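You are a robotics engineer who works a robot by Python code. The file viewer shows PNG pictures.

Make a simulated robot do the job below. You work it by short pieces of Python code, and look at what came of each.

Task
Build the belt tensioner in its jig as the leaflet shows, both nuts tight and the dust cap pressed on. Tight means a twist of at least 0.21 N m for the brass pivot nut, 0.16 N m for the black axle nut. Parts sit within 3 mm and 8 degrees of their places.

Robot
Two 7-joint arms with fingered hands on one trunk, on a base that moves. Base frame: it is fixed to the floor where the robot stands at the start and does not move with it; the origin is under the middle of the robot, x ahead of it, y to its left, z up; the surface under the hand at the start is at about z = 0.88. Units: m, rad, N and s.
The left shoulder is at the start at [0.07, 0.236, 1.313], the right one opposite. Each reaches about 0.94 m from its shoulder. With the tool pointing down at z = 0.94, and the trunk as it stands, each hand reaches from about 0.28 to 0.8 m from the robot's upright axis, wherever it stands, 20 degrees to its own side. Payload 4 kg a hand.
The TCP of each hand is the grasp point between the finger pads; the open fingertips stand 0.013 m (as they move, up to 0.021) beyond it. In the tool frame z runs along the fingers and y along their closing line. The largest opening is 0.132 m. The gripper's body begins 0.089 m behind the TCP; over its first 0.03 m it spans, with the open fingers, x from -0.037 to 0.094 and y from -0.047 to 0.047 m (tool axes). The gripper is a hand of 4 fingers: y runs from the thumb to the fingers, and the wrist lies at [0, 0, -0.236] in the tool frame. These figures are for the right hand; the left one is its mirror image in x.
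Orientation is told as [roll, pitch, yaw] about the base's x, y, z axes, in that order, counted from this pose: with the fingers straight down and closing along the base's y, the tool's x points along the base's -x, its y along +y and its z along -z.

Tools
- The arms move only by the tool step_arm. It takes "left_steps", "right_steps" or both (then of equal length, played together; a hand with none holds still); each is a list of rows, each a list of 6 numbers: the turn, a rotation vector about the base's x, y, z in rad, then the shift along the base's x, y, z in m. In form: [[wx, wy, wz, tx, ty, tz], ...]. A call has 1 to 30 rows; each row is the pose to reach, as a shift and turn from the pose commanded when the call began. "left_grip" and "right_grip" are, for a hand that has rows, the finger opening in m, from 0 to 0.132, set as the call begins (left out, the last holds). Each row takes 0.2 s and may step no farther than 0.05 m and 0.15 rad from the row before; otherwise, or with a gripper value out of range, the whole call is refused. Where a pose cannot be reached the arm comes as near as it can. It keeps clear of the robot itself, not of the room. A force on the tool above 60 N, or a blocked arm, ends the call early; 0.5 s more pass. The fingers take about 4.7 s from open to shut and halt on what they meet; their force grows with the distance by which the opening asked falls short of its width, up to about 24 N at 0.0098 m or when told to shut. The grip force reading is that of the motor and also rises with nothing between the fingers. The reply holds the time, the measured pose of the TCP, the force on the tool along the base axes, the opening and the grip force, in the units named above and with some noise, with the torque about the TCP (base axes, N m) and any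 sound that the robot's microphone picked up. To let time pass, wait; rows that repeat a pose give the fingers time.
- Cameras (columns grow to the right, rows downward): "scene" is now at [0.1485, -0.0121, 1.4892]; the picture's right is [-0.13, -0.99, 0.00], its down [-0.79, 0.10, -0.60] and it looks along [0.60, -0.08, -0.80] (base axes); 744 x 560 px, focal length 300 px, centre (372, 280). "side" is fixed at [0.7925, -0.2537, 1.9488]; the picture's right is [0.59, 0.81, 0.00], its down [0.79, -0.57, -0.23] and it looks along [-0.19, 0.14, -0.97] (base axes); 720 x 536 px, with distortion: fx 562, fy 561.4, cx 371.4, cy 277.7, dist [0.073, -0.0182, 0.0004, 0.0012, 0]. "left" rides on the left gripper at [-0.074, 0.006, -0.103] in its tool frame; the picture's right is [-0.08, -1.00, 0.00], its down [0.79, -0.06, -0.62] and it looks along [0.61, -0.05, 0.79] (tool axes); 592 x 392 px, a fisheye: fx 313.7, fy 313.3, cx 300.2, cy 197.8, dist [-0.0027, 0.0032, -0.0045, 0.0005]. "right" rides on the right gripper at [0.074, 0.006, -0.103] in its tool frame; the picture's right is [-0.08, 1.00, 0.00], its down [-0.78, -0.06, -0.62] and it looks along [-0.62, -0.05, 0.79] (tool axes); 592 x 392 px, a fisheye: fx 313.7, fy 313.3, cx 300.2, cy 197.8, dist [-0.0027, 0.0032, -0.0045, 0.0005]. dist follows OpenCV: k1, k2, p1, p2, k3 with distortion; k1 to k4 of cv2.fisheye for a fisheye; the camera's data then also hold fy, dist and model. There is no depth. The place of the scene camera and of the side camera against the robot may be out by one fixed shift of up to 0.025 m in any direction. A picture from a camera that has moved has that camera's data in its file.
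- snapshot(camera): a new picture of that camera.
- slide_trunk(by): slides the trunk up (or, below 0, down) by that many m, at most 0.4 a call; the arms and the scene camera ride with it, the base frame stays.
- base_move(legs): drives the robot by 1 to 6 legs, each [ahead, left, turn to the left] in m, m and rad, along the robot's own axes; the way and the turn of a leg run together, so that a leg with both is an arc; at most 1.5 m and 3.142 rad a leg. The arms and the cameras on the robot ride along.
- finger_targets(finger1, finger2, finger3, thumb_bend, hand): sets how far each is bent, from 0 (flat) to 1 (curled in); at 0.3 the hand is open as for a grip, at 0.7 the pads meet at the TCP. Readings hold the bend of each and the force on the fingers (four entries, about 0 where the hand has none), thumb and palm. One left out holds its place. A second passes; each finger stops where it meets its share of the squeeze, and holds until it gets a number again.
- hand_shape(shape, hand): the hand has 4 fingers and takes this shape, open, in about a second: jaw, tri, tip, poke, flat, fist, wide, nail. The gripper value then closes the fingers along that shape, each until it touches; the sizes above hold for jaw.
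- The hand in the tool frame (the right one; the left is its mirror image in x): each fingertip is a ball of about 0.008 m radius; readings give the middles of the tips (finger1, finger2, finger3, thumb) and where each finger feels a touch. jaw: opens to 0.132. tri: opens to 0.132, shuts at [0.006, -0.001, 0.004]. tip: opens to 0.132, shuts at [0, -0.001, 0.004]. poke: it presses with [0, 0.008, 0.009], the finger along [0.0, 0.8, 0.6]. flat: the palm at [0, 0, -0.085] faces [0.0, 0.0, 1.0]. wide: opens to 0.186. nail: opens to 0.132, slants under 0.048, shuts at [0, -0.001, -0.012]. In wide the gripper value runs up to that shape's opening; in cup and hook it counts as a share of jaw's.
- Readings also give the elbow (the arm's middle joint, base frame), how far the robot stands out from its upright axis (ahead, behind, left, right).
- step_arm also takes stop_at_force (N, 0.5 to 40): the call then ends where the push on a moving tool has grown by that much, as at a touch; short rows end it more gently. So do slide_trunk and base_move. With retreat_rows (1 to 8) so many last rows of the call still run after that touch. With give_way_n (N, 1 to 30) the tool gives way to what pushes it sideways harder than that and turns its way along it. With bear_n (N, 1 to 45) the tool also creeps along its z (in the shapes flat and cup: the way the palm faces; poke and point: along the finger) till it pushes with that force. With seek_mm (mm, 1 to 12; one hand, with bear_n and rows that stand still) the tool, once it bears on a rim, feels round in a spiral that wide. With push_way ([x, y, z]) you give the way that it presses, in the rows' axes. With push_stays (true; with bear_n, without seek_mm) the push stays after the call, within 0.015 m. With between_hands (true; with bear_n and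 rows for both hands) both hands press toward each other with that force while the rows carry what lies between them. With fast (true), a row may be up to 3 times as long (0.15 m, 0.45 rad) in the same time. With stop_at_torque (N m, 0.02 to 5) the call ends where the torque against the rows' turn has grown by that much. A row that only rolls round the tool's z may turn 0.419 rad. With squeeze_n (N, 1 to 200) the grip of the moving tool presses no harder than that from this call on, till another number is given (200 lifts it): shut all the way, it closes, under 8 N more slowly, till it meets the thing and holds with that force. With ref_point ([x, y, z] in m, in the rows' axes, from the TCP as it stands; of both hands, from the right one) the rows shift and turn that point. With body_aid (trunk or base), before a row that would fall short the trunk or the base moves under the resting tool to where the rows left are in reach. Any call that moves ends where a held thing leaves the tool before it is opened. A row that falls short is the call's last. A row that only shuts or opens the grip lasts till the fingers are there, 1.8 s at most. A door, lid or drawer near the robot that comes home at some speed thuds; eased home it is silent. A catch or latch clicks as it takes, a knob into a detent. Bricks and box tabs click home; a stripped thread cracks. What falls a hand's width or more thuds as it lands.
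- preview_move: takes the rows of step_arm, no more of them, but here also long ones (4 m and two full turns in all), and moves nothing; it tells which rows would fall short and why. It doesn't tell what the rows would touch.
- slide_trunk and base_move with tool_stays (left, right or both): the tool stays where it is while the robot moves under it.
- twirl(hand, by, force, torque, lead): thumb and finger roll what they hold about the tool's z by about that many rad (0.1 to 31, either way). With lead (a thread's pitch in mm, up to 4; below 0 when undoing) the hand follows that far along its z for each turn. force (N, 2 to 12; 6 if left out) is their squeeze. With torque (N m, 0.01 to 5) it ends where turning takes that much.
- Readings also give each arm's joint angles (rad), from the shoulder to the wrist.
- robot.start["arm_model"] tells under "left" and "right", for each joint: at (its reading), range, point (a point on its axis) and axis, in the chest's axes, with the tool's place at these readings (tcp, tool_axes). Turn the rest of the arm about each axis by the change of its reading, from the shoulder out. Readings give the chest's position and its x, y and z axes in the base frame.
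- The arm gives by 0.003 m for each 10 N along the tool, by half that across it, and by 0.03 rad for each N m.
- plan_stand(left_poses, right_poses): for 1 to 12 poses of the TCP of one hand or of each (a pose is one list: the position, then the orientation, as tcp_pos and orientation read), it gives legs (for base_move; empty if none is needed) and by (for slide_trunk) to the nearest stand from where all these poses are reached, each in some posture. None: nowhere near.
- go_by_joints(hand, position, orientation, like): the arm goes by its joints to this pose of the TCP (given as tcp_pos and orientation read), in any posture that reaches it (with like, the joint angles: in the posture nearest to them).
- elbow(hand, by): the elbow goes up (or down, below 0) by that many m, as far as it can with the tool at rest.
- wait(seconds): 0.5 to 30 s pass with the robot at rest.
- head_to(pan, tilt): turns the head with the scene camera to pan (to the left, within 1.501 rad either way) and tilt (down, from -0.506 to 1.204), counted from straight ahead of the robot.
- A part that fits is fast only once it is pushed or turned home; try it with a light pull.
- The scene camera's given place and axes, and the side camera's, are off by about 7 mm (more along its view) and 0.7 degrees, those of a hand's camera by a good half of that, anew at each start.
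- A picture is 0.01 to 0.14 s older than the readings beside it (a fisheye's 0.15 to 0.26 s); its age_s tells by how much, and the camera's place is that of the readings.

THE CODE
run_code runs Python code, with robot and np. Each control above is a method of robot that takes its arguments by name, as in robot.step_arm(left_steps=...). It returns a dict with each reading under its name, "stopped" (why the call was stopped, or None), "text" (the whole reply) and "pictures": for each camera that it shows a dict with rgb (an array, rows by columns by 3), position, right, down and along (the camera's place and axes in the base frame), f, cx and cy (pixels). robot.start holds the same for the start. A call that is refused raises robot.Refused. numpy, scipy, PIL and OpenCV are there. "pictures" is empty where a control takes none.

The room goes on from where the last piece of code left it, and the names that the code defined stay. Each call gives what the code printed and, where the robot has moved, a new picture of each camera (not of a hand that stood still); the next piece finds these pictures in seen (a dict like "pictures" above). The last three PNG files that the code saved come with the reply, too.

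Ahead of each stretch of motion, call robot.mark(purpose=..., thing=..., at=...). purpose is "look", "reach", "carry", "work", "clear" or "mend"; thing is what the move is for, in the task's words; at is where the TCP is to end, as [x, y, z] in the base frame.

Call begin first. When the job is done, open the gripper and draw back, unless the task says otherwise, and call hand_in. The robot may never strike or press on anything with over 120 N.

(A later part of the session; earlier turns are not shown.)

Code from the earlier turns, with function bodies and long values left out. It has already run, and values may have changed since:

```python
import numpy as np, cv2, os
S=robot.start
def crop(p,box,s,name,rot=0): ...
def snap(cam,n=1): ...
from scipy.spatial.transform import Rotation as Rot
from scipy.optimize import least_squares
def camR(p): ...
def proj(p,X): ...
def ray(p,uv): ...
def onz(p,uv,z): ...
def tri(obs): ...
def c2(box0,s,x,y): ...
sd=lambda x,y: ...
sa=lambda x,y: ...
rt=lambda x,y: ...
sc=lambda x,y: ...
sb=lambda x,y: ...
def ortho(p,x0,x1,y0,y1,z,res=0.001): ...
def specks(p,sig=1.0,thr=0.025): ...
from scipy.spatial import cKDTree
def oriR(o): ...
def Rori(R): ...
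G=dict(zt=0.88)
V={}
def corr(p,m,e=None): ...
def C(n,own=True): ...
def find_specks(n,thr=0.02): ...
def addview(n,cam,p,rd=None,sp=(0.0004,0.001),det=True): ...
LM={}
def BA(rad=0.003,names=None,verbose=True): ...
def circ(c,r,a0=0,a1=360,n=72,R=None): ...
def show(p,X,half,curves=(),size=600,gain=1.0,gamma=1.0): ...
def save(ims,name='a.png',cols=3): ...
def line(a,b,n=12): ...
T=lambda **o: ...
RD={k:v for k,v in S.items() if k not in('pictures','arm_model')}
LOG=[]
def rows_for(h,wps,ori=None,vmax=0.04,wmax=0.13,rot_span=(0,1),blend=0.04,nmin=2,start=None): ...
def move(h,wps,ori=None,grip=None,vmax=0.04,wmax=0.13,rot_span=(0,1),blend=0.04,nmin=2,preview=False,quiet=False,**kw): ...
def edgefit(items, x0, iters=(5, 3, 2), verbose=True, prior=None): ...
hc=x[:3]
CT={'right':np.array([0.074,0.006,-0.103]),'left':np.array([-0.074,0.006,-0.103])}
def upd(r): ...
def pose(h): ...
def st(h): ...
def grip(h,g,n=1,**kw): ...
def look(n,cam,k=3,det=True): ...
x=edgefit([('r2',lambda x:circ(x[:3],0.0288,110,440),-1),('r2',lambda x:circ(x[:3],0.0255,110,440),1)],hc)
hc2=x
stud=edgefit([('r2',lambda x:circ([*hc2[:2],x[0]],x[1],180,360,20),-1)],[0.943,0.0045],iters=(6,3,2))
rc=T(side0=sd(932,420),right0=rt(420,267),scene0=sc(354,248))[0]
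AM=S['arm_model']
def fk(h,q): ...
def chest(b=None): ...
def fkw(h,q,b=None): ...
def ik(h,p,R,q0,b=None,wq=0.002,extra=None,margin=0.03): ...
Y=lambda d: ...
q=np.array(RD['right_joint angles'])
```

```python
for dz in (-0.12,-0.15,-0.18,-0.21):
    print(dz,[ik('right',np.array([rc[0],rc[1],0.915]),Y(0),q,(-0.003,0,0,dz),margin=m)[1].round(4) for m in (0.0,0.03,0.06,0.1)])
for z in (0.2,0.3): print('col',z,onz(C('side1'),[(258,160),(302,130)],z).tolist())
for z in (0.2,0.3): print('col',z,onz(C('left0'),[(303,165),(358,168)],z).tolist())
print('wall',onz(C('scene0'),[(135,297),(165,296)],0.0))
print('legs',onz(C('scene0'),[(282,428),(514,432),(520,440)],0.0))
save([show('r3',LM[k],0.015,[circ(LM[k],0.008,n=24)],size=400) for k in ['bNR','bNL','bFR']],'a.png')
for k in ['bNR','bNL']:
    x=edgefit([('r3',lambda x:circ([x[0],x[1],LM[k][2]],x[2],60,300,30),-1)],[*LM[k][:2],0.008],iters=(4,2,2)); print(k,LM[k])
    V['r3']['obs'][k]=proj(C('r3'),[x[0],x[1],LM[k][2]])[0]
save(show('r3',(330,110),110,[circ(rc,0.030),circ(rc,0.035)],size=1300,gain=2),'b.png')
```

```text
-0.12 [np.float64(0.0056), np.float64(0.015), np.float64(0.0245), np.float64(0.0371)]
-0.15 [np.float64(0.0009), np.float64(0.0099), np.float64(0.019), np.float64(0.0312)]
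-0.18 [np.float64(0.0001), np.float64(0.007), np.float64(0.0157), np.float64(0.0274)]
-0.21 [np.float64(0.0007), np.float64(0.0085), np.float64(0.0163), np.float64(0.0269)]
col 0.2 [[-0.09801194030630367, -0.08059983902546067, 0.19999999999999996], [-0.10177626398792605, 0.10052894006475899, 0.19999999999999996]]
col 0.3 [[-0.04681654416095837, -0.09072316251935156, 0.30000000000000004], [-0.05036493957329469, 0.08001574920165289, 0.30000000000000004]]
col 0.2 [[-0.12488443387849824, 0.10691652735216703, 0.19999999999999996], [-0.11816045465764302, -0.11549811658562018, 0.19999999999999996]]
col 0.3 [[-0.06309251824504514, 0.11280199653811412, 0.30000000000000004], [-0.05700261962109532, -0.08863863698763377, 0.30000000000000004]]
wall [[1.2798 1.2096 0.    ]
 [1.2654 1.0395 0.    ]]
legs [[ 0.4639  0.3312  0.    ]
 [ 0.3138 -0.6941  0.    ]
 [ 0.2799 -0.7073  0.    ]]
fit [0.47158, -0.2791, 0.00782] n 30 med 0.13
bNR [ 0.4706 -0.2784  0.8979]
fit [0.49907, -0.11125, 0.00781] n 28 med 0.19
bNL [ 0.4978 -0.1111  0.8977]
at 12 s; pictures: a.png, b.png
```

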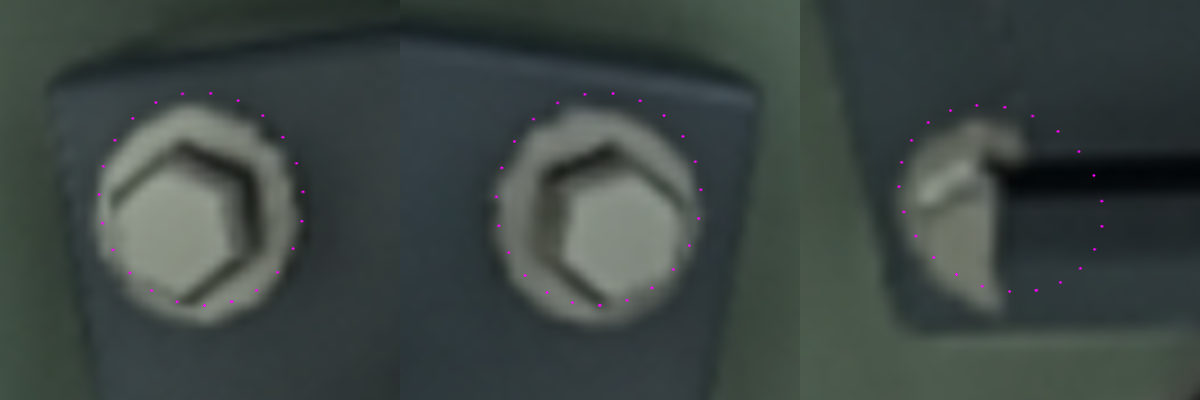

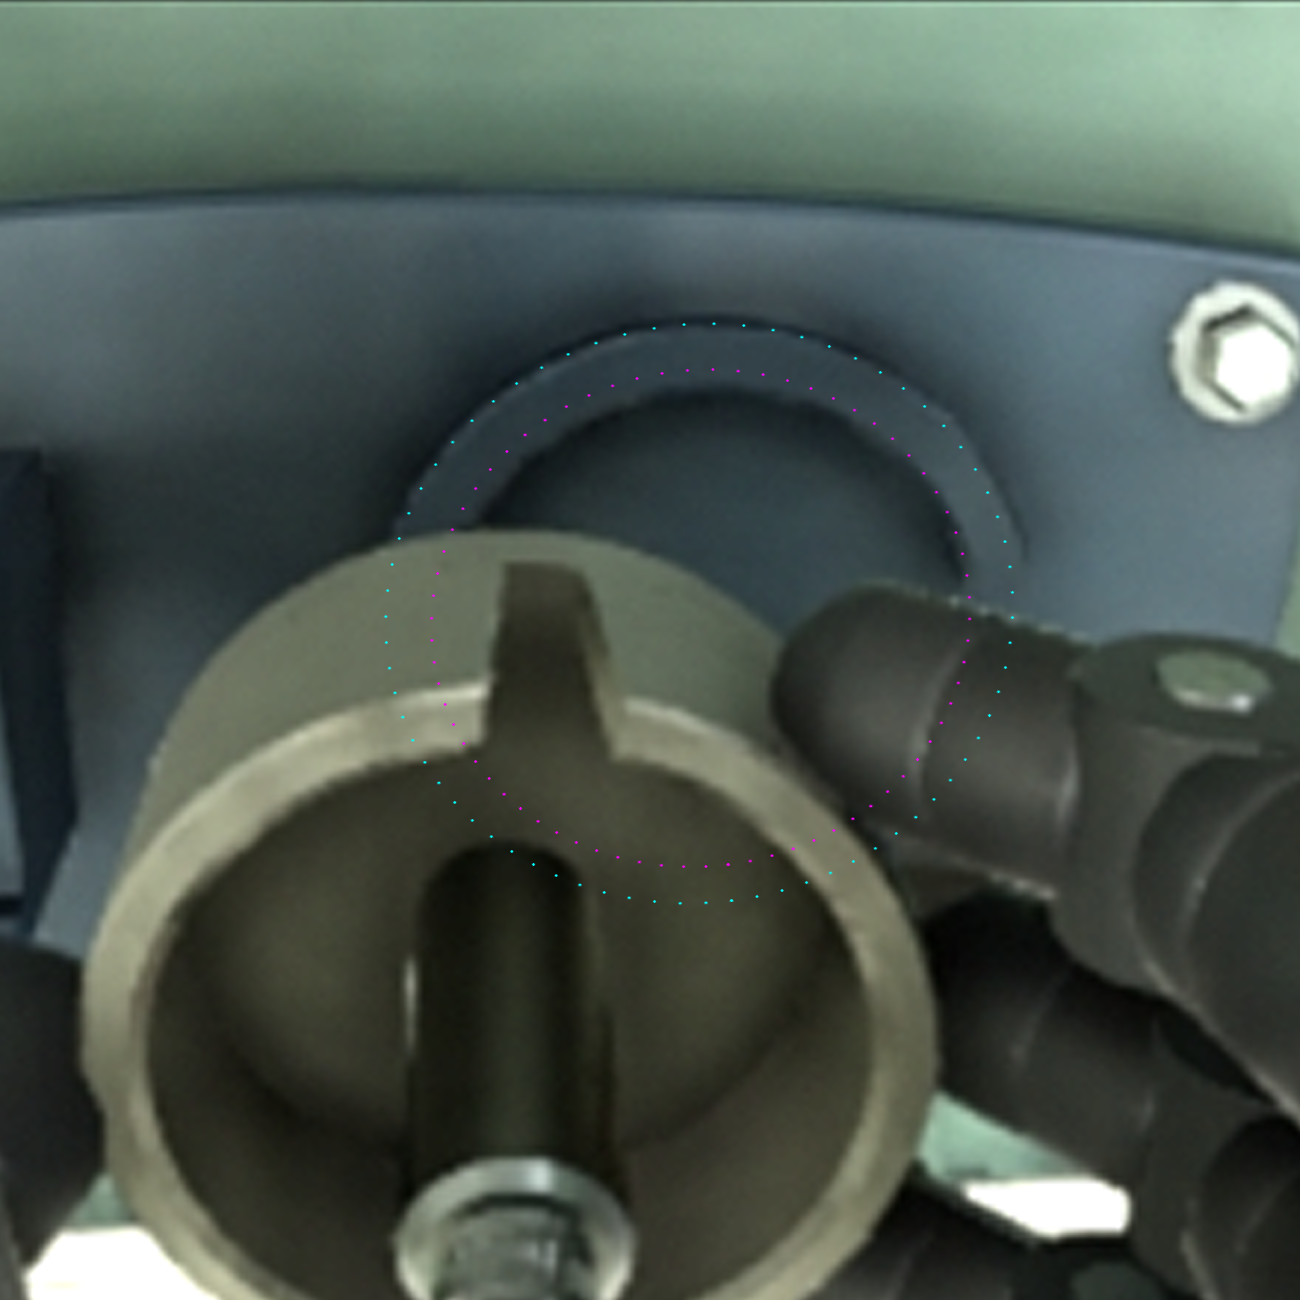

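```python
BA(0.002)
tgt=np.array([rc[0],rc[1],0.985])
for q0 in ([1.99,0.59,-2.2,1.87,-1.09,0.21,1.3],[1.7,0.7,-1.9,1.87,-0.8,0.1,1.3],[1.4,0.6,-1.6,1.87,-0.5,0,1.3]):
    q1,e=ik('right',tgt,Y(0),np.array(q0)); print(q1,e)
    for t in np.linspace(0,1,11):
        p_,R_,pts=fkw('right',q+(q1-q)*t); print('  ',p_.round(3),'tilt',np.degrees(np.arccos(-R_[2,2])).round(0),pts[3].round(2))
```

```text
side [-1.4  4.8  4.2  1.3 -1.4  5.4] +- [1.8 2.1 2.5 1.6 1.3 3.1]
scene [  6.6   8.9  10.2 -10.    9.8  -1.5] +- [1.1 1.4 1.7 1.1 2.1 2.6]
left [ 0.1 -2.   3.1  6.6  0.5 -6.5] +- [1.4 1.8 1.8 3.2 2.6 2.8]
right [-1.8  3.7 -0.1 -0.3 -6.4 -1.5] +- [0.5 1.2 1.4 0.9 2.1 2.5]
zt 0.8821 +- 0.0018 tracks 156
  scene0 110 med px 0.15 [-0.  -0.1  0.   0.1  0.   0.1]
  side0 136 med px 0.07 [ 0.  0.  0.  0. -0. -0.]
  left0 18 med px 0.09 [-0.  -0.  -0.1  0.1 -0.2  0.1]
  right0 56 med px 0.14 [ 0.5 -0.1  0.4  0.6 -0.3 -0.3]
  r1 31 med px 0.16 [ 0.4 -0.  -0.4  0.   0.1  0.2]
  side1 119 med px 0.08 [-0. -0. -0. -0.  0.  0.]
  scene1 88 med px 0.12 [ 0.   0.1 -0.  -0.1  0.1 -0.1]
  r2 12 med px 0.22 [-0.3  0.   0.3 -0.3  0.5 -0.1]
  r3 11 med px 0.14 [-0.4  0.2 -0.4 -0.2  0.5  0.1]
[ 1.9685  0.5067 -2.1939  1.7993 -1.0859  0.2444  1.2435] 3.663926437248222e-06
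   [ 0.514 -0.196  0.986] tilt 1.0 [ 0.36 -0.41  1.42]
   [ 0.535 -0.363  1.041] tilt 8.0 [ 0.28 -0.47  1.46]
   [ 0.501 -0.482  1.065] tilt 10.0 [ 0.2  -0.52  1.47]
   [ 0.455 -0.532  1.042] tilt 10.0 [ 0.13 -0.56  1.43]
   [ 0.431 -0.511  0.989] tilt 15.0 [ 0.1  -0.58  1.36]
   [ 0.438 -0.432  0.941] tilt 24.0 [ 0.11 -0.58  1.29]
   [ 0.46  -0.323  0.92 ] tilt 32.0 [ 0.16 -0.57  1.24]
   [ 0.475 -0.217  0.925] tilt 35.0 [ 0.23 -0.54  1.23]
   [ 0.48  -0.146  0.938] tilt 31.0 [ 0.3  -0.49  1.26]
   [ 0.49  -0.13   0.953] tilt 19.0 [ 0.35 -0.44  1.33]
code17:7: RuntimeWarning: invalid value encountered in arccos
  p_,R_,pts=fkw('right',q+(q1-q)*t); print('  ',p_.round(3),'tilt',np.degrees(np.arccos(-R_[2,2])).round(0),pts[3].round(2))
   [ 0.526 -0.174  0.985] tilt nan [ 0.37 -0.38  1.42]
[ 1.8839  0.5488 -2.0647  1.7822 -1.1975  0.1926  1.2034] 9.374772836340033e-06
   [ 0.514 -0.196  0.986] tilt 1.0 [ 0.36 -0.41  1.42]
   [ 0.536 -0.361  1.042] tilt 9.0 [ 0.28 -0.47  1.46]
   [ 0.503 -0.482  1.068] tilt 11.0 [ 0.2  -0.52  1.47]
   [ 0.455 -0.538  1.048] tilt 9.0 [ 0.13 -0.56  1.43]
   [ 0.428 -0.525  0.997] tilt 12.0 [ 0.1  -0.58  1.37]
   [ 0.431 -0.455  0.947] tilt 21.0 [ 0.1  -0.58  1.3 ]
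   [ 0.453 -0.353  0.921] tilt 29.0 [ 0.15 -0.57  1.25]
   [ 0.472 -0.25   0.921] tilt 32.0 [ 0.22 -0.54  1.23]
   [ 0.482 -0.174  0.935] tilt 28.0 [ 0.29 -0.5   1.25]
   [ 0.494 -0.146  0.953] tilt 17.0 [ 0.35 -0.45  1.31]
   [ 0.526 -0.174  0.985] tilt nan [ 0.37 -0.39  1.39]
[ 1.7931  0.5808 -1.9299  1.7643 -1.3043  0.1365  1.1683] 1.4291633775319612e-05
   [ 0.514 -0.196  0.986] tilt 1.0 [ 0.36 -0.41  1.42]
   [ 0.537 -0.36   1.042] tilt 9.0 [ 0.28 -0.47  1.46]
   [ 0.505 -0.481  1.07 ] tilt 11.0 [ 0.2  -0.52  1.47]
   [ 0.457 -0.542  1.053] tilt 9.0 [ 0.14 -0.56  1.43]
   [ 0.425 -0.537  1.004] tilt 10.0 [ 0.1  -0.58  1.37]
   [ 0.425 -0.476  0.953] tilt 17.0 [ 0.1  -0.58  1.3 ]
   [ 0.445 -0.382  0.922] tilt 25.0 [ 0.14 -0.57  1.25]
   [ 0.468 -0.281  0.918] tilt 29.0 [ 0.21 -0.55  1.22]
   [ 0.483 -0.201  0.932] tilt 26.0 [ 0.28 -0.51  1.24]
   [ 0.497 -0.163  0.952] tilt 16.0 [ 0.34 -0.46  1.29]
   [ 0.526 -0.174  0.985] tilt nan [ 0.37 -0.4   1.37]
at 12 s; pictures: none, as the robot has not moved
```

```python
def jac(h,q,b):
    p,R,_=fkw(h,q,b); J=np.zeros((6,7))
    for i in range(7):
        d=np.zeros(7); d[i]=1e-5; p2,R2,_=fkw(h,q+d,b); J[:3,i]=(p2-p)/1e-5; J[3:,i]=Rot.from_matrix(R2@R.T).as_rotvec()/1e-5-Rot.from_matrix(R@R.T).as_rotvec()/1e-5
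    return p,R,J
def simrows(h,q,rows,b=None):
    q=np.array(q,float); p0,R0_,_=fkw(h,q,b); rg=np.array(AM[h]['range']); out=[]
    for r in rows:
        pt=p0+r[3:]; Rt=Rot.from_rotvec(r[:3]).as_matrix()@R0_
        for it in range(6):
            p,R,J=jac(h,q,b); e=np.r_[pt-p,Rot.from_matrix(Rt@R.T).as_rotvec()]
            dq=J.T@np.linalg.solve(J@J.T+1e-4*np.eye(6),e)
            bad=((q+dq)<rg[:,0])|((q+dq)>rg[:,1])
            if bad.any(): J[:,bad]=0; dq=J.T@np.linalg.solve(J@J.T+1e-4*np.eye(6),e)
            q=np.clip(q+dq,rg[:,0],rg[:,1])
        out.append((q.copy(),np.linalg.norm(e[:3])))
    return out
rows=rows_for('right',[[0.44,-0.36,1.05],[0.4387,-0.3743,0.975]],-77,start=(np.array(S['right_tcp_pos']),Y(0)))
print(simrows('right',S['right_joint angles'],rows)[-1],LOG[0]['right_joint angles'])
rows=rows_for('right',[[0.4405,-0.3747,0.907]],-77,start=(np.array([0.437,-0.375,0.975]),Y(-77)))
print(simrows('right',LOG[0]['right_joint angles'],rows)[-1],LOG[1]['right_joint angles'])
for b in [(0.08,0.04,0,0),(0.08,0.06,0,0),(0.11,0.05,0,0),(0.11,0.07,0,0),(0.14,0.07,0,0),(0.1,0,0.15,0),(0.12,0,0.2,0),(0.2,-0.1,0.5,0)]:
    print(b,[ik('right',np.array([rc[0],rc[1],0.915]),Y(0),q,b,margin=m)[1].round(4) for m in (0.0,0.03,0.06,0.1)])
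```

```text
(array([-0.862 ,  2.0916,  0.5596,  2.0607, -1.0941,  0.1216,  2.2133]), np.float64(3.796735498787028e-15)) [-0.85, 2.1, 0.543, 2.063, -1.082, 0.131, 2.211]
(array([-1.0484,  2.15  ,  0.532 ,  1.9831, -0.9264,  0.0377,  2.1937]), np.float64(1.2180549458929165e-13)) [-0.997, 2.211, 0.429, 1.993, -0.846, 0.051, 2.231]
(0.08, 0.04, 0, 0) [np.float64(0.0), np.float64(0.0098), np.float64(0.0197), np.float64(0.0325)]
(0.08, 0.06, 0, 0) [np.float64(0.0), np.float64(0.0), np.float64(0.009), np.float64(0.0219)]
(0.11, 0.05, 0, 0) [np.float64(0.0), np.float64(0.0), np.float64(0.0076), np.float64(0.02)]
(0.11, 0.07, 0, 0) [np.float64(0.0), np.float64(0.0), np.float64(0.0), np.float64(0.0091)]
(0.14, 0.07, 0, 0) [np.float64(0.0), np.float64(0.0), np.float64(0.0), np.float64(0.0036)]
(0.1, 0, 0.15, 0) [np.float64(0.0), np.float64(0.0), np.float64(0.0), np.float64(0.0096)]
(0.12, 0, 0.2, 0) [np.float64(0.0), np.float64(0.0), np.float64(0.0), np.float64(0.0)]
(0.2, -0.1, 0.5, 0) [np.float64(0.0309), np.float64(0.0401), np.float64(0.0504), np.float64(0.0651)]
at 12 s; pictures: none, as the robot has not moved
```

```python
LF=np.array([[0.636,0.059,0.884],[0.598,-0.361,0.884],[0.750,-0.375,1.146],[0.789,0.044,1.146]])
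uu,vv=np.meshgrid(np.linspace(0,1,85),np.linspace(0,1,60)); uu=uu.ravel()[:,None]; vv=vv.ravel()[:,None]
LP=LF[0]+(LF[1]-LF[0])*uu+(LF[3]-LF[0])*vv
LP=np.vstack([LP,np.c_[(LF[3]+(LF[2]-LF[3])*(0.18+0.64*uu))[:,:2]+[0.025,0],0.884+0.2*vv]])
LT=cKDTree(LP)
def clear(h,q,b=None):
    p,R,pts=fkw(h,q,b); out=[]
    for a,c,r in [(pts[3],pts[4],0.042),(pts[4],pts[5],0.045),(pts[5],p-0.1*R[:,2],0.047),(p+R@CT[h],p+R@CT[h]*1.05,0.025),(p+R@[0,0.06,-0.04],p+R@[0,-0.06,-0.04],0.02)]:
        out.append(LT.query(np.linspace(a,c,12))[0].min()-r)
    return np.array(out)
def marg(h,q): rg=np.array(AM[h]['range']); return np.minimum(q-rg[:,0],rg[:,1]-q)[:6].min()
for b in [(0.2,0.08,0,0),(0.24,0.1,0,0),(0.24,0.05,0,0),(0.24,0.0,0.15,0),(0.22,0.03,0.15,0)]:
    print(b,[ik('right',np.array([rc[0],rc[1],0.915]),Y(0),q,b,margin=m)[1].round(4) for m in (0.0,0.03,0.06,0.1)])
qn=np.array([1.7,0.7,-1.9,1.5,-0.8,0.1,1.3]); ql=np.array([1.7,0.6,-1.9,1.5,-0.8,0.1,-1.3])
for b in [(0.2,-0.05,0,0),(0.24,-0.05,0,0),(0.24,-0.05,0,0.08),(0.27,-0.08,0,0.05),(0.27,-0.05,-0.1,0.05)]:
    print(b)
    for nm,h,p_,yw,q0 in [('spring','right',[0.866,-0.308,0.905],-110,qn),('jigR','right',[0.526,-0.174,0.93],34,qn),('nut','left',[0.941,0.102,0.895],0,ql),('pivot','left',[0.526,-0.174,0.95],0,ql),('axle','left',[0.512,-0.26,0.95],0,ql)]:
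        q1,e=ik(h,np.array(p_),Y(yw),q0,b); print('  ',nm,q1.round(2),round(e,4),'marg',marg(h,q1).round(2),'clr',clear(h,q1,b).round(3),fkw(h,q1,b)[2][3].round(2))
```

```text
(0.2, 0.08, 0, 0) [np.float64(0.0), np.float64(0.0), np.float64(0.0), np.float64(0.0052)]
(0.24, 0.1, 0, 0) [np.float64(0.0047), np.float64(0.0124), np.float64(0.0203), np.float64(0.0309)]
(0.24, 0.05, 0, 0) [np.float64(0.0073), np.float64(0.0153), np.float64(0.0245), np.float64(0.0395)]
(0.24, 0.0, 0.15, 0) [np.float64(0.0268), np.float64(0.0366), np.float64(0.0475), np.float64(0.0628)]
(0.22, 0.03, 0.15, 0) [np.float64(0.0165), np.float64(0.0244), np.float64(0.0325), np.float64(0.0438)]
(0.2, -0.05, 0, 0)
   spring [ 1.51  0.4  -1.85  0.88 -1.31  0.15  2.43] 0.0 marg 0.16 clr [0.056 0.057 0.037 0.084 0.006] [ 0.6  -0.39  1.29]
   jigR [ 1.78  0.47 -2.09  2.38 -1.14 -0.17  1.23] 0.0 marg 0.13 clr [0.205 0.174 0.103 0.18  0.067] [ 0.59 -0.42  1.37]
   nut [ 1.5  -0.1  -2.54  0.36 -0.96  0.81 -2.35] 0.0175 marg 0.03 clr [0.034 0.055 0.098 0.214 0.122] [0.61 0.13 1.26]
   pivot [ 1.77 -0.23 -1.89  1.83 -1.17  0.1  -1.09] 0.0 marg 0.17 clr [0.233 0.184 0.113 0.073 0.105] [0.6  0.08 1.37]
   axle [ 1.52 -0.37 -1.69  1.54 -1.44 -0.04 -1.23] 0.0134 marg 0.03 clr [0.209 0.187 0.117 0.076 0.11 ] [0.58 0.03 1.29]
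(0.24, -0.05, 0, 0)
   spring [ 1.54  0.54 -1.85  1.18 -1.29  0.08  2.58] 0.0 marg 0.18 clr [0.061 0.057 0.037 0.084 0.006] [ 0.63 -0.44  1.29]
   jigR [ 1.57  0.5  -1.9   2.48 -1.37 -0.25  1.36] 0.0005 marg 0.03 clr [0.158 0.174 0.103 0.179 0.067] [ 0.63 -0.43  1.31]
   nut [ 1.64  0.   -2.54  0.74 -0.85  0.71 -2.16] 0.0001 marg 0.03 clr [0.063 0.077 0.116 0.225 0.133] [0.66 0.17 1.31]
   pivot [ 1.77 -0.27 -1.87  1.92 -1.17  0.07 -0.97] 0.0 marg 0.13 clr [0.222 0.184 0.113 0.073 0.105] [0.64 0.06 1.37]
   axle [ 1.5  -0.37 -1.68  1.65 -1.44 -0.07 -1.12] 0.0215 marg 0.03 clr [0.175 0.183 0.114 0.073 0.108] [0.62 0.03 1.29]
(0.24, -0.05, 0, 0.08)
   spring [ 1.37  0.48 -1.82  1.02 -1.19  0.03  2.49] 0.0 marg 0.28 clr [0.07  0.057 0.037 0.084 0.006] [ 0.63 -0.42  1.32]
   jigR [ 1.56  0.4  -2.21  2.32 -1.07 -0.43  1.22] 0.0 marg 0.19 clr [0.181 0.174 0.103 0.18  0.067] [ 0.64 -0.4   1.37]
   nut [ 1.36 -0.1  -2.54  0.34 -0.89  0.74 -2.31] 0.004 marg 0.03 clr [0.05  0.074 0.112 0.223 0.13 ] [0.64 0.13 1.3 ]
   pivot [ 1.58 -0.3  -2.01  1.8  -1.14 -0.08 -1.06] 0.0 marg 0.1 clr [0.22  0.184 0.113 0.073 0.105] [0.64 0.06 1.38]
   axle [ 1.25 -0.37 -1.75  1.51 -1.44 -0.29 -1.26] 0.0187 marg 0.03 clr [0.188 0.184 0.115 0.074 0.109] [0.61 0.03 1.29]
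(0.27, -0.08, 0, 0.05)
   spring [ 1.44  0.53 -1.84  1.28 -1.22 -0.01  2.67] 0.0 marg 0.24 clr [0.072 0.057 0.037 0.084 0.006] [ 0.65 -0.47  1.32]
   jigR [ 1.61  0.25 -2.15  2.41 -1.14 -0.39  1.47] 0.0 marg 0.1 clr [0.166 0.174 0.103 0.18  0.067] [ 0.69 -0.38  1.36]
   nut [ 1.62  0.11 -2.53  0.92 -0.75  0.56 -2.1 ] 0.0001 marg 0.03 clr [0.082 0.087 0.116 0.225 0.133] [0.69 0.18 1.35]
   pivot [ 1.65 -0.26 -1.96  2.   -1.16 -0.09 -0.92] 0.0 marg 0.14 clr [0.207 0.184 0.113 0.073 0.105] [0.67 0.04 1.38]
   axle [ 1.38 -0.37 -1.77  1.71 -1.44 -0.19 -1.06] 0.0108 marg 0.03 clr [0.162 0.185 0.115 0.074 0.109] [0.65 0.   1.3 ]
(0.27, -0.05, -0.1, 0.05)
   spring [ 1.43  0.42 -1.83  1.13 -1.23  0.02  2.55] 0.0 marg 0.23 clr [0.068 0.057 0.037 0.084 0.006] [ 0.63 -0.44  1.31]
   jigR [ 1.62  0.28 -2.16  2.4  -1.12 -0.37  1.32] 0.0 marg 0.12 clr [0.179 0.174 0.103 0.18  0.067] [ 0.65 -0.4   1.36]
   nut [ 1.63  0.25 -2.44  1.04 -0.82  0.45 -2.09] 0.0 marg 0.13 clr [0.095 0.096 0.116 0.225 0.133] [0.71 0.21 1.36]
   pivot [ 1.64 -0.25 -1.96  1.97 -1.17 -0.08 -0.86] 0.0 marg 0.15 clr [0.202 0.184 0.113 0.073 0.105] [0.68 0.03 1.38]
   axle [ 1.38 -0.37 -1.77  1.65 -1.44 -0.18 -1.02] 0.0081 marg 0.03 clr [0.159 0.186 0.116 0.075 0.109] [ 0.66 -0.01  1.3 ]
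at 12 s; pictures: none, as the robot has not moved
```

```python
robot.mark(purpose='carry',thing='housing',at=[rc[0],rc[1],0.92])
r=upd(robot.base_move(legs=[[0.14,0.075,0]],tool_stays='right')); st('right'); print(RD['robot x, y, heading'],RD['chest position'])
rc=T(side0=sd(932,420),right0=rt(420,267),scene0=sc(354,248))[0]; print(rc)
r=move('right',[[rc[0],rc[1],0.97],[rc[0],rc[1],0.94]],0,vmax=0.02,preview=True)
if 'every row is in reach' in r['text']:
    r=move('right',[[rc[0],rc[1],0.97],[rc[0],rc[1],0.94]],0,vmax=0.02)
look('r4','right'); look('l4','left'); look('scene4','scene')
```

```text
time_s: 15.7 | tcp_pos: [0.5151, -0.1966, 0.9854] | orientation: [0.01, -0.004, -0.075] | contact_force: [0.4, -0.4, -1.1] | wrist_torque: [0.02, 0.0, 0.02] | finger_gap: 0.0473 | gripper_force: 14.3 | shape: jaw | bend: [0.6, 0.54, 0.6, 0.54] | finger forces: [4.2, 4.0, 4.2, 0.1, 12.8, 0.0] | fingertips: [[0.0226, 0.0246, 0.0053], [-0.0001, 0.0338, 0.0049], [-0.0227, 0.0252, 0.0047], [0.0007, -0.0365, 0.003]] | touch: [[0.0185, 0.0206, 0.0051], [0.0002, 0.0273, 0.005], [-0.0192, 0.0211, 0.0044], [-0.0002, -0.0292, 0.0031]] | joint angles: [-1.0, 2.168, 0.817, 2.367, -1.155, 0.028, 1.356] | elbow: [0.4011, -0.4358, 1.4085] | stopped: None | camtcp None
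[0.1414, 0.0739, -0.006] [0.1431, 0.0737, 1.3126]
[ 0.5263 -0.1737  0.8996]
6 every row is in reach
right fingertips at the last pose, as now bent (base frame): [[0.504, -0.149, 0.935], [0.527, -0.14, 0.935], [0.55, -0.149, 0.935], [0.527, -0.21, 0.937]]
time_s: 17.3 | tcp_pos: [0.5266, -0.1739, 0.9385] | orientation: [-0.001, -0.005, -0.002] | contact_force: [-0.4, 0.7, -1.3] | wrist_torque: [-0.01, -0.01, 0.03] | finger_gap: 0.0473 | gripper_force: 14.3 | shape: jaw | bend: [0.6, 0.54, 0.6, 0.54] | finger forces: [4.4, 4.1, 4.2, 0.0, 12.9, 0.0] | fingertips: [[0.0226, 0.0246, 0.0053], [-0.0001, 0.0338, 0.0049], [-0.0227, 0.0252, 0.0047], [0.0007, -0.0365, 0.003]] | touch: [[0.0196, 0.0215, 0.0059], [0.0005, 0.0284, 0.005], [-0.0188, 0.02, 0.0053], [-0.0005, -0.0285, 0.0025]] | joint angles: [-1.068, 2.36, 0.691, 2.292, -0.963, -0.054, 1.34] | elbow: [0.447, -0.391, 1.4182] | right joints allow a turn about the tool's z of: [1.571, -4.363] | stopped: None | camtcp None
r4 camtcp [ 0.5282 -0.1734  0.9389] read [0.5266, -0.1739, 0.9385]
l4 camtcp [0.5964 0.2377 1.1607] read [0.5961, 0.2383, 1.1607]
at 17 s; pictures: scene, right, left, side
```

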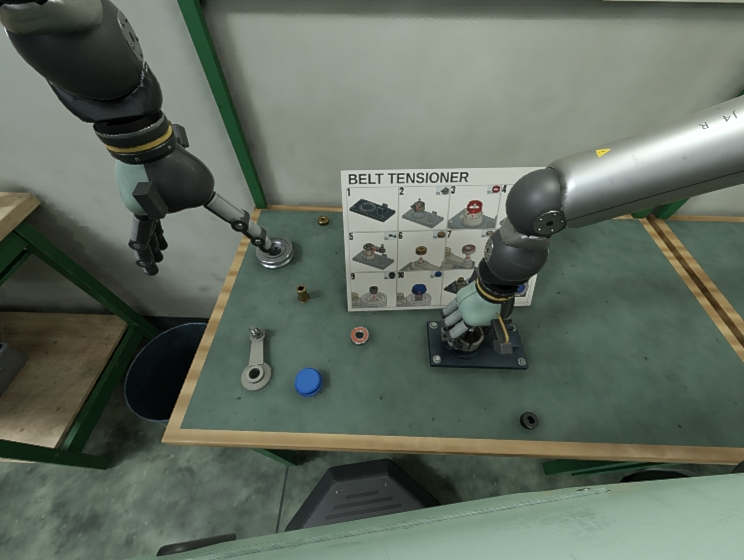

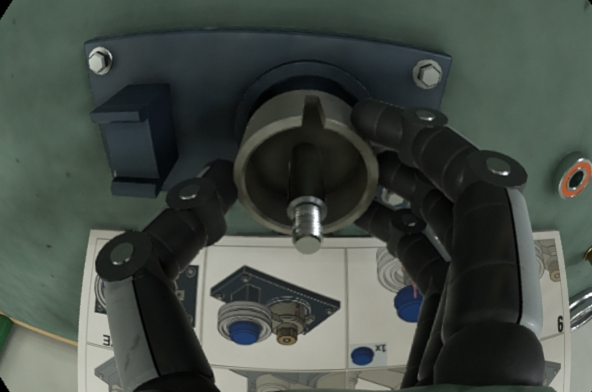

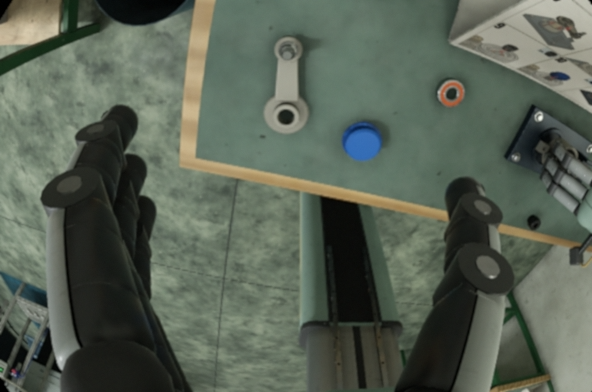

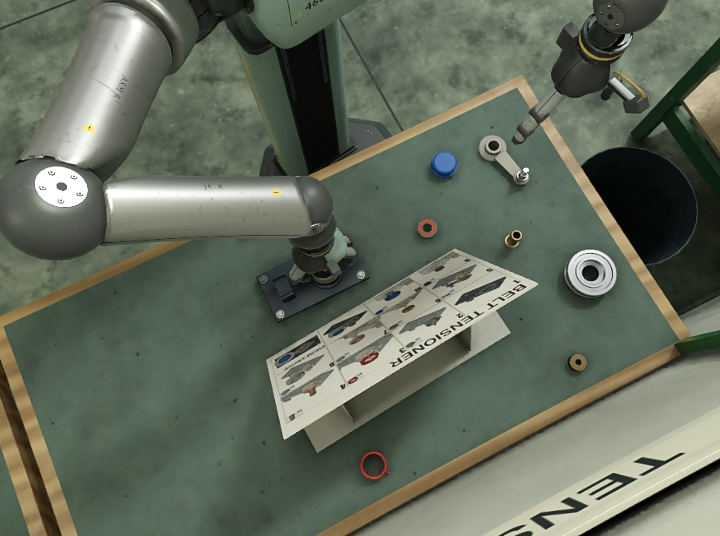

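```python
def bolts(n,ks,arc=(0,360),its=(4,2,2)):
    for k in ks:
        p=C(n); az=np.degrees(np.arctan2(*(p['position']-LM[k])[[1,0]]))
        x=edgefit([(n,lambda x:circ([x[0],x[1],LM[k][2]],0.0078,az-125,az+125,30),-1)],[*LM[k][:2]],iters=its,verbose=False); print(n,k,((x-LM[k][:2])*1000).round(1))
        V[n]['obs'][k]=proj(p,[x[0],x[1],LM[k][2]])[0]
bolts('r4',['bNR','bNL'],its=(6,3,2)); bolts('l4',['bNL','bFL'],its=(3,2)); bolts('scene4',['bNL','bFL','bNR'],its=(2,2))
BA(0.003,verbose=False); BA(0.002)
def xfer(n0,n1,X):
    a,b=C(n0),C(n1); return (np.asarray(X)-a['position'])@camR(a)@camR(b).T+b['position']
hc2=edgefit([('r2',lambda x:circ(x[:3],0.0286,110,440),-1),('r2',lambda x:circ([x[0],x[1],G['zt']],0.0286,60,170),0)],hc2,iters=(3,2))
ring=edgefit([('r4',lambda x:circ(x[:3],x[3],125,260),0),('r4',lambda x:circ(x[:3],x[4],125,240),1),('r3',lambda x:circ(x[:3],x[3],110,240),0),('r3',lambda x:circ(x[:3],x[4],110,235),1),('right0',lambda x:circ(x[:3],x[4],-70,50),1)],[*rc,0.0355,0.0295],iters=(3,2,2))
ring4=edgefit([('r4',lambda x:circ([x[0],x[1],ring[2]],ring[4],125,240),1),('r4',lambda x:circ([x[0],x[1],ring[2]],ring[3],125,260),0)],ring[:2],iters=(2,2))
hb=xfer('r2','r4',[*hc2[:2],G['zt']]); ht=xfer('r2','r4',hc2); print('bottom',hb,'top',ht)
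o=np.array([177.9908,56.9104]); s=3.91458
sl=onz(C('r2'),o+np.array([[484,232],[577,240],[482,270],[573,279]])/s,hc2[2]).mean(0); d=xfer('r2','r4',sl)-ht; print('slot az',np.degrees(np.arctan2(d[1],d[0])))
ju=(LM['bFL']+LM['bNL']-LM['bFR']-LM['bNR']); ju[2]=0; ju/=np.linalg.norm(ju); print('jig az',np.degrees(np.arctan2(ju[1],ju[0])),[LM[k] for k in ['bFL','bFR','bNL','bNR']])
save(show('r4',(305,130),100,[circ([*ring4,ring[2]],ring[3]),circ([*ring4,ring[2]],ring[4]),circ(hb,0.0286),circ(ht,0.0286),circ([*hb[:2],ring[2]],0.0286)],size=1300,gain=2),'b.png')
print('sign',T(scene4=(602,1),side1=(719,410))[0], onz(C('scene4'),[(602,1),(740,1)],1.37))
```

```text
r4 bNR [0.9 1.6]
r4 bNL [1.1 0.1]
l4 bNL [ 0.9 -1.3]
l4 bFL [-0.1  4. ]
scene4 bNL [-0.7  1.3]
scene4 bFL [-0.8  1. ]
scene4 bNR [-0.5  1.2]
side [-0.6  3.3  3.1  0.5 -1.4  2.7] +- [1.5 1.6 2.3 1.3 1.1 2.3]
scene [  6.8   9.1   9.4 -10.3   8.   -3.5] +- [0.8 1.3 1.6 0.9 1.6 2. ]
left [-0.2 -1.7  2.7  5.1  1.3 -9.4] +- [1.2 1.6 1.6 2.5 2.  2.1]
right [-1.4  3.5 -0.2  0.2 -5.2 -4.1] +- [0.4 1.1 1.4 0.8 1.5 1.9]
zt 0.8817 +- 0.0018 tracks 181
  scene0 115 med px 0.16 [-0.1 -0.1 -0.  -0.1 -0.1  0.1]
  side0 138 med px 0.09 [ 0.  0. -0.  0. -0. -0.]
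  left0 18 med px 0.08 [-0.   0.3 -0.3  0.6 -0.1 -0.2]
  right0 57 med px 0.14 [ 0.7 -0.1  0.6  1.1 -0.9 -0.5]
  r1 31 med px 0.15 [ 0.4 -0.  -0.4 -0.2 -0.3 -0.1]
  side1 121 med px 0.09 [-0. -0.  0. -0.  0.  0.]
  scene1 95 med px 0.14 [ 0.   0.1 -0.  -0.2  0.  -0. ]
  r2 13 med px 0.18 [-0.3  0.   0.2 -0.4  0.2 -0.5]
  r3 28 med px 0.16 [-0.   0.4 -0.9 -0.4  0.5  0. ]
  r4 16 med px 0.1 [-0.6 -0.2  0.3 -0.8  1.   1.1]
  l4 21 med px 0.1 [ 0.  -0.3  0.3 -0.5  0.   0.5]
  scene4 98 med px 0.16 [ 0.1 -0.1  0.1  0.2  0.2 -0.1]
fit [0.43982, -0.37493, 0.91149] n 139 med 0.23
fit [0.52682, -0.17248, 0.90087, 0.03696, 0.03059] n 348 med 0.2
fit [0.52679, -0.17244] n 136 med 0.11
bottom [ 0.5273 -0.1735  0.9151] top [ 0.5273 -0.1734  0.945 ]
slot az 170.38555250693602
jig az 80.8393297669133 [array([ 0.5732, -0.122 ,  0.8967]), array([ 0.5461, -0.2902,  0.8973]), array([ 0.4983, -0.1102,  0.897 ]), array([ 0.4713, -0.2778,  0.8969])]
sign [ 0.8271 -0.1762  1.4717] [[ 0.8209 -0.3523  1.37  ]
 [ 0.8031 -0.5603  1.37  ]]
at 17 s; pictures: b.png
```

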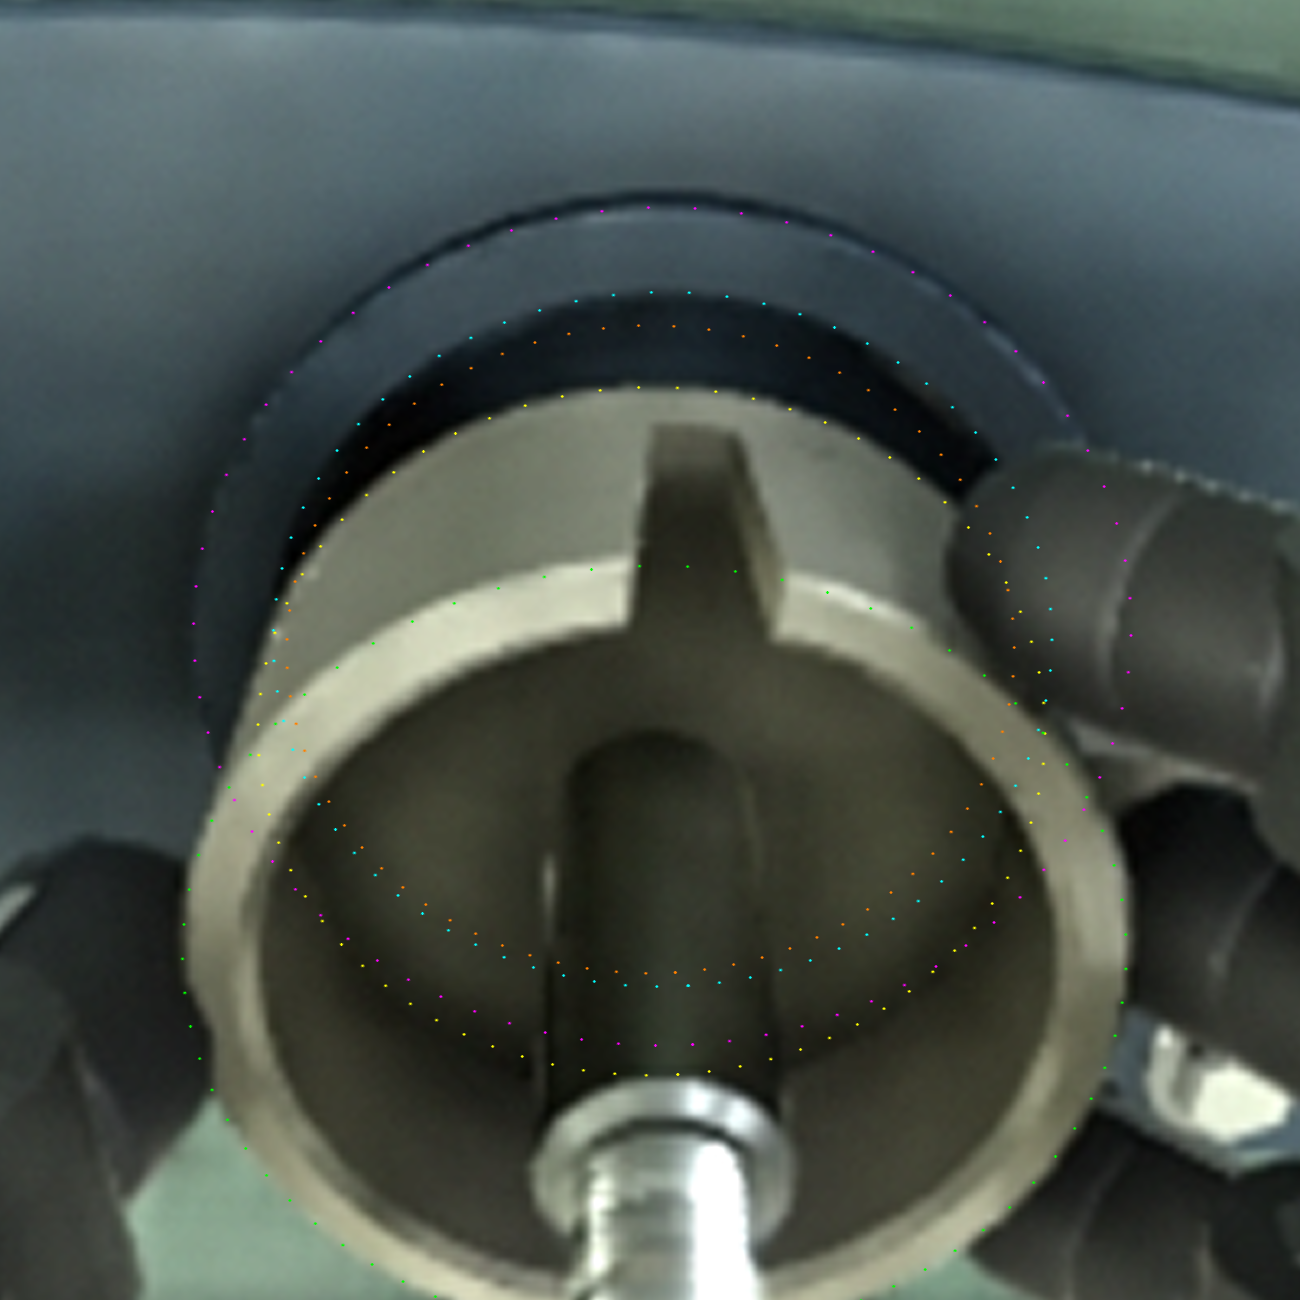

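```python
def rel(h,rows,grip=None,**kw):
    rows=np.atleast_2d(np.array(rows,float))
    if rows.shape[1]==3: rows=np.c_[np.zeros((len(rows),3)),rows]
    a={h+'_steps':rows.round(5).tolist()}
    if grip is not None: a[h+'_grip']=grip
    r=upd(robot.step_arm(**a,**kw)); st(h); return r
def down(h,dxy,dz,w=(0,0,0),step=0.003,nxy=2,**kw):
    n=int(np.ceil(abs(dz)/step)); u=np.minimum(1,np.arange(1,n+1)/nxy)
    return rel(h,np.c_[u[:,None]*np.array(w),u[:,None]*np.array(dxy),np.linspace(0,dz,n+1)[1:]],**kw)
robot.mark(purpose='carry',thing='housing',at=[0.527,-0.1725,0.918])
r=down('right',(-0.0005,0.001),-0.024,w=(0,0,0.007),stop_at_force=4)
look('r5','right')
hb=xfer('r2','r5',[*hc2[:2],G['zt']]); print(hb)
save(show('r5',(305,150),110,[circ(ring[:3],ring[3]),circ(ring[:3],ring[4])],size=1000,gain=2),'b.png')
```

```text
time_s: 19.4 | tcp_pos: [0.5267, -0.1736, 0.9216] | orientation: [0.001, -0.004, 0.005] | contact_force: [-0.8, 0.0, 0.1] | wrist_torque: [0.09, 0.01, 0.03] | finger_gap: 0.0472 | gripper_force: 14.0 | shape: jaw | bend: [0.6, 0.54, 0.6, 0.54] | finger forces: [4.8, 4.2, 4.7, 0.0, 13.1, 0.0] | fingertips: [[0.0226, 0.0246, 0.0053], [-0.0001, 0.0338, 0.0049], [-0.0227, 0.0252, 0.0047], [0.0007, -0.0365, 0.003]] | touch: [[0.0187, 0.0209, 0.0054], [0.0004, 0.0275, 0.0053], [-0.0188, 0.0211, 0.0047], [0.0003, -0.0296, 0.0034]] | joint angles: [-1.117, 2.375, 0.675, 2.267, -0.93, -0.091, 1.318] | elbow: [0.456, -0.3872, 1.4085] | right joints allow a turn about the tool's z of: [1.571, -4.363] | stopped in row 8 (right hand): the force on the tool changed by as much as was asked; the commanded pose now lies on the row's line, as far along as the tool got | stopped: stopped in row 8 (right hand): the force on the tool changed by as much as was asked; the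 commanded pose now lies on the row's line, as far along as the tool got | camtcp None
r5 camtcp [ 0.5264 -0.1728  0.9192] read [0.5267, -0.1736, 0.9216]
[ 0.5262 -0.1727  0.8951]
at 19 s; pictures: scene, right, side, b.png
```

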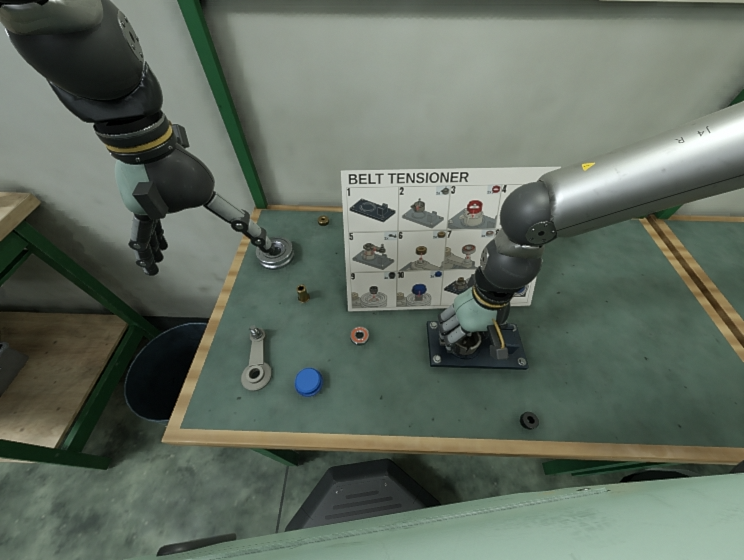

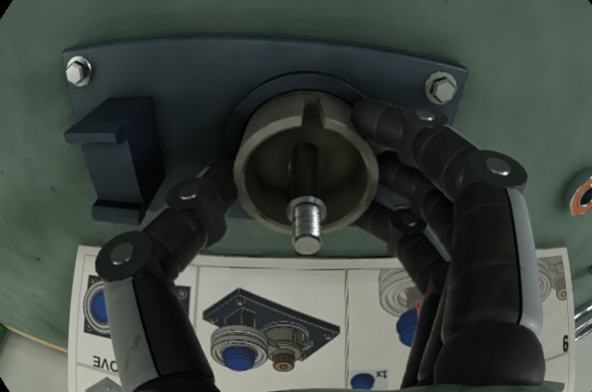

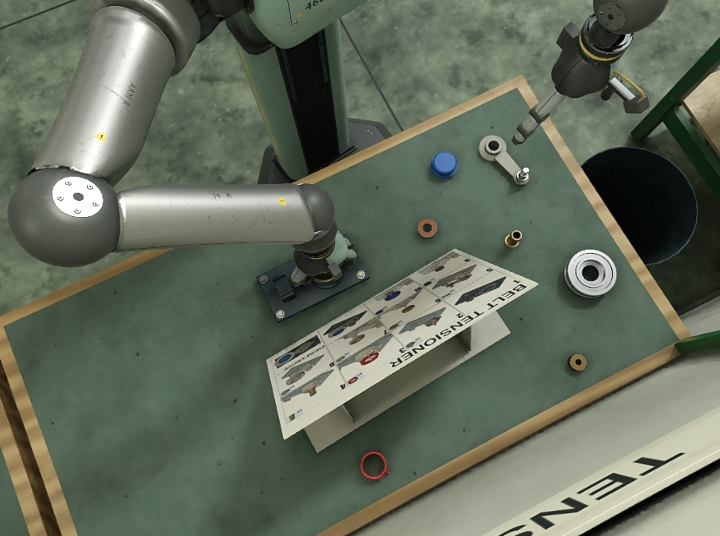

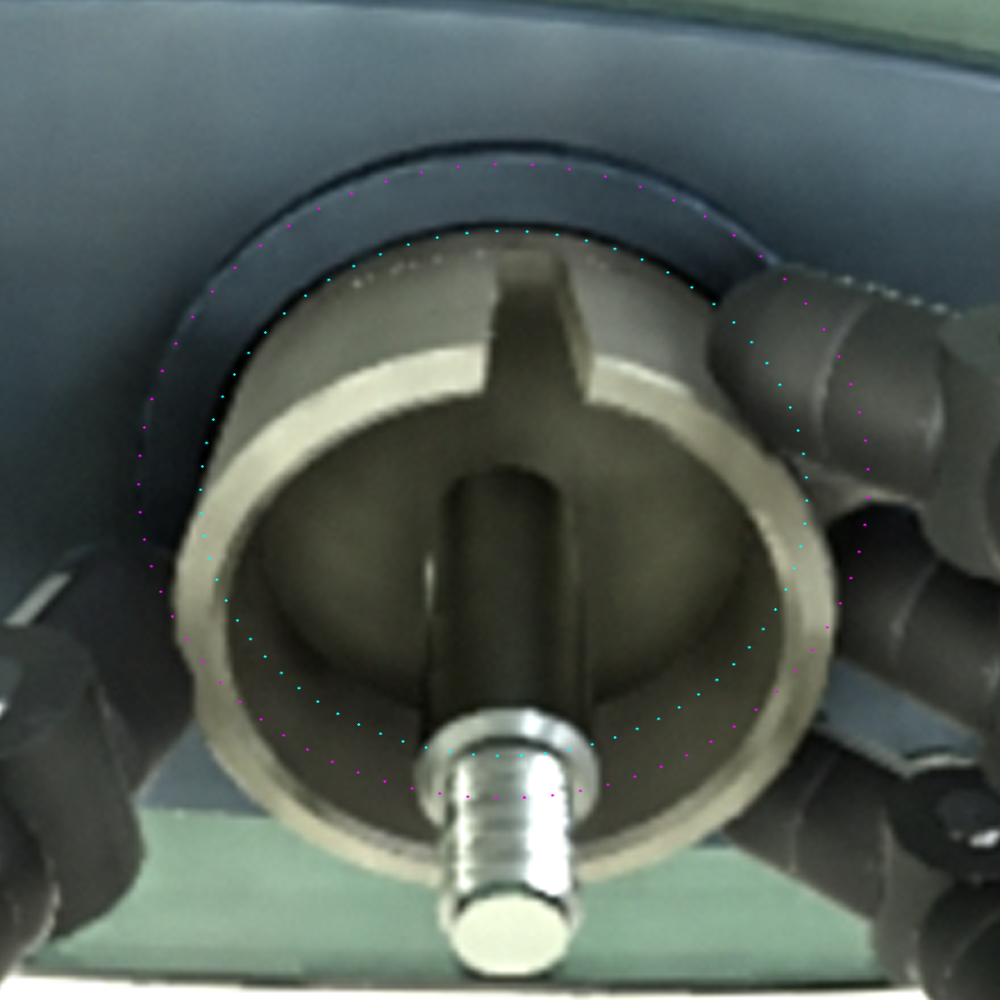

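```python
def leaf(n,u0,u1,v0,v1,W=1400):
    H=int(W*(v1-v0)*0.3/((u1-u0)*0.42)); u,v=np.meshgrid(np.linspace(u0,u1,W),np.linspace(v1,v0,H))
    X=LF[0]+(LF[1]-LF[0])*u.reshape(-1,1)+(LF[3]-LF[0])*v.reshape(-1,1); p=C(n); uv=(proj(p,X)-0.5).astype(np.float32)
    return cv2.remap(p['rgb'],uv[:,0].reshape(H,W),uv[:,1].reshape(H,W),cv2.INTER_CUBIC)
save(leaf('r4',0.2,1.0,0,0.45),'a.png'); save(leaf('r3',0.2,1.0,0,0.7),'b.png'); save(leaf('scene4',0,1.0,0,1),'c.png')
q=np.array(RD['right_joint angles'])
rows=rows_for('right',[[0.5265,-0.173,1.0],[0.53,-0.30,1.07]],-10)
qa=simrows('right',q,rows)[-1][0]; print(qa)
for tgt,yw in [([0.56,-0.5,1.05],-60),([0.58,-0.45,1.08],-60)]:
  for q0 in ([1.8,1.0,-2.1,1.6,-1.0,0.1,1.8],):
    q1,e=ik('right',np.array(tgt),Y(yw),np.array(q0)); print(q1,e)
    for t in np.linspace(0,1,9):
        p_,R_,pts=fkw('right',qa+(q1-qa)*t); print('  ',p_.round(3),'tilt',np.degrees(np.arccos(min(1,-R_[2,2]))).round(0),pts[3].round(2))
```

```text
[-0.5187  1.9639  0.5771  2.2496 -1.3713  0.2747  1.0871]
[ 2.4221  1.3129 -2.5356  1.5637 -1.4361  0.1996  1.2116] 0.02793251891032329
   [ 0.526 -0.301  1.072] tilt 0.0 [ 0.3  -0.48  1.43]
   [ 0.522 -0.362  1.075] tilt 2.0 [ 0.26 -0.49  1.42]
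   [ 0.515 -0.399  1.06 ] tilt 6.0 [ 0.22 -0.5   1.39]
   [ 0.514 -0.411  1.035] tilt 10.0 [ 0.21 -0.51  1.36]
   [ 0.524 -0.407  1.009] tilt 14.0 [ 0.22 -0.51  1.33]
   [ 0.541 -0.401  0.99 ] tilt 15.0 [ 0.24 -0.51  1.31]
   [ 0.561 -0.408  0.986] tilt 13.0 [ 0.27 -0.5   1.31]
   [ 0.577 -0.439  0.999] tilt 8.0 [ 0.29 -0.5   1.34]
   [ 0.582 -0.499  1.033] tilt 0.0 [ 0.3  -0.49  1.38]
[ 2.4732  1.2188 -2.5356  1.6817 -1.4361  0.2643  1.3865] 0.02355442123483786
   [ 0.526 -0.301  1.072] tilt 0.0 [ 0.3  -0.48  1.43]
   [ 0.519 -0.355  1.073] tilt 3.0 [ 0.25 -0.49  1.42]
   [ 0.512 -0.38   1.057] tilt 8.0 [ 0.22 -0.5   1.38]
   [ 0.515 -0.379  1.033] tilt 13.0 [ 0.22 -0.51  1.35]
   [ 0.529 -0.362  1.012] tilt 17.0 [ 0.23 -0.51  1.32]
   [ 0.55  -0.347  1.001] tilt 19.0 [ 0.26 -0.51  1.31]
   [ 0.573 -0.349  1.004] tilt 16.0 [ 0.3  -0.5   1.32]
   [ 0.592 -0.381  1.025] tilt 9.0 [ 0.32 -0.49  1.36]
   [ 0.598 -0.445  1.066] tilt 1.0 [ 0.31 -0.48  1.4 ]
at 19 s; pictures: a.png, b.png, c.png
```

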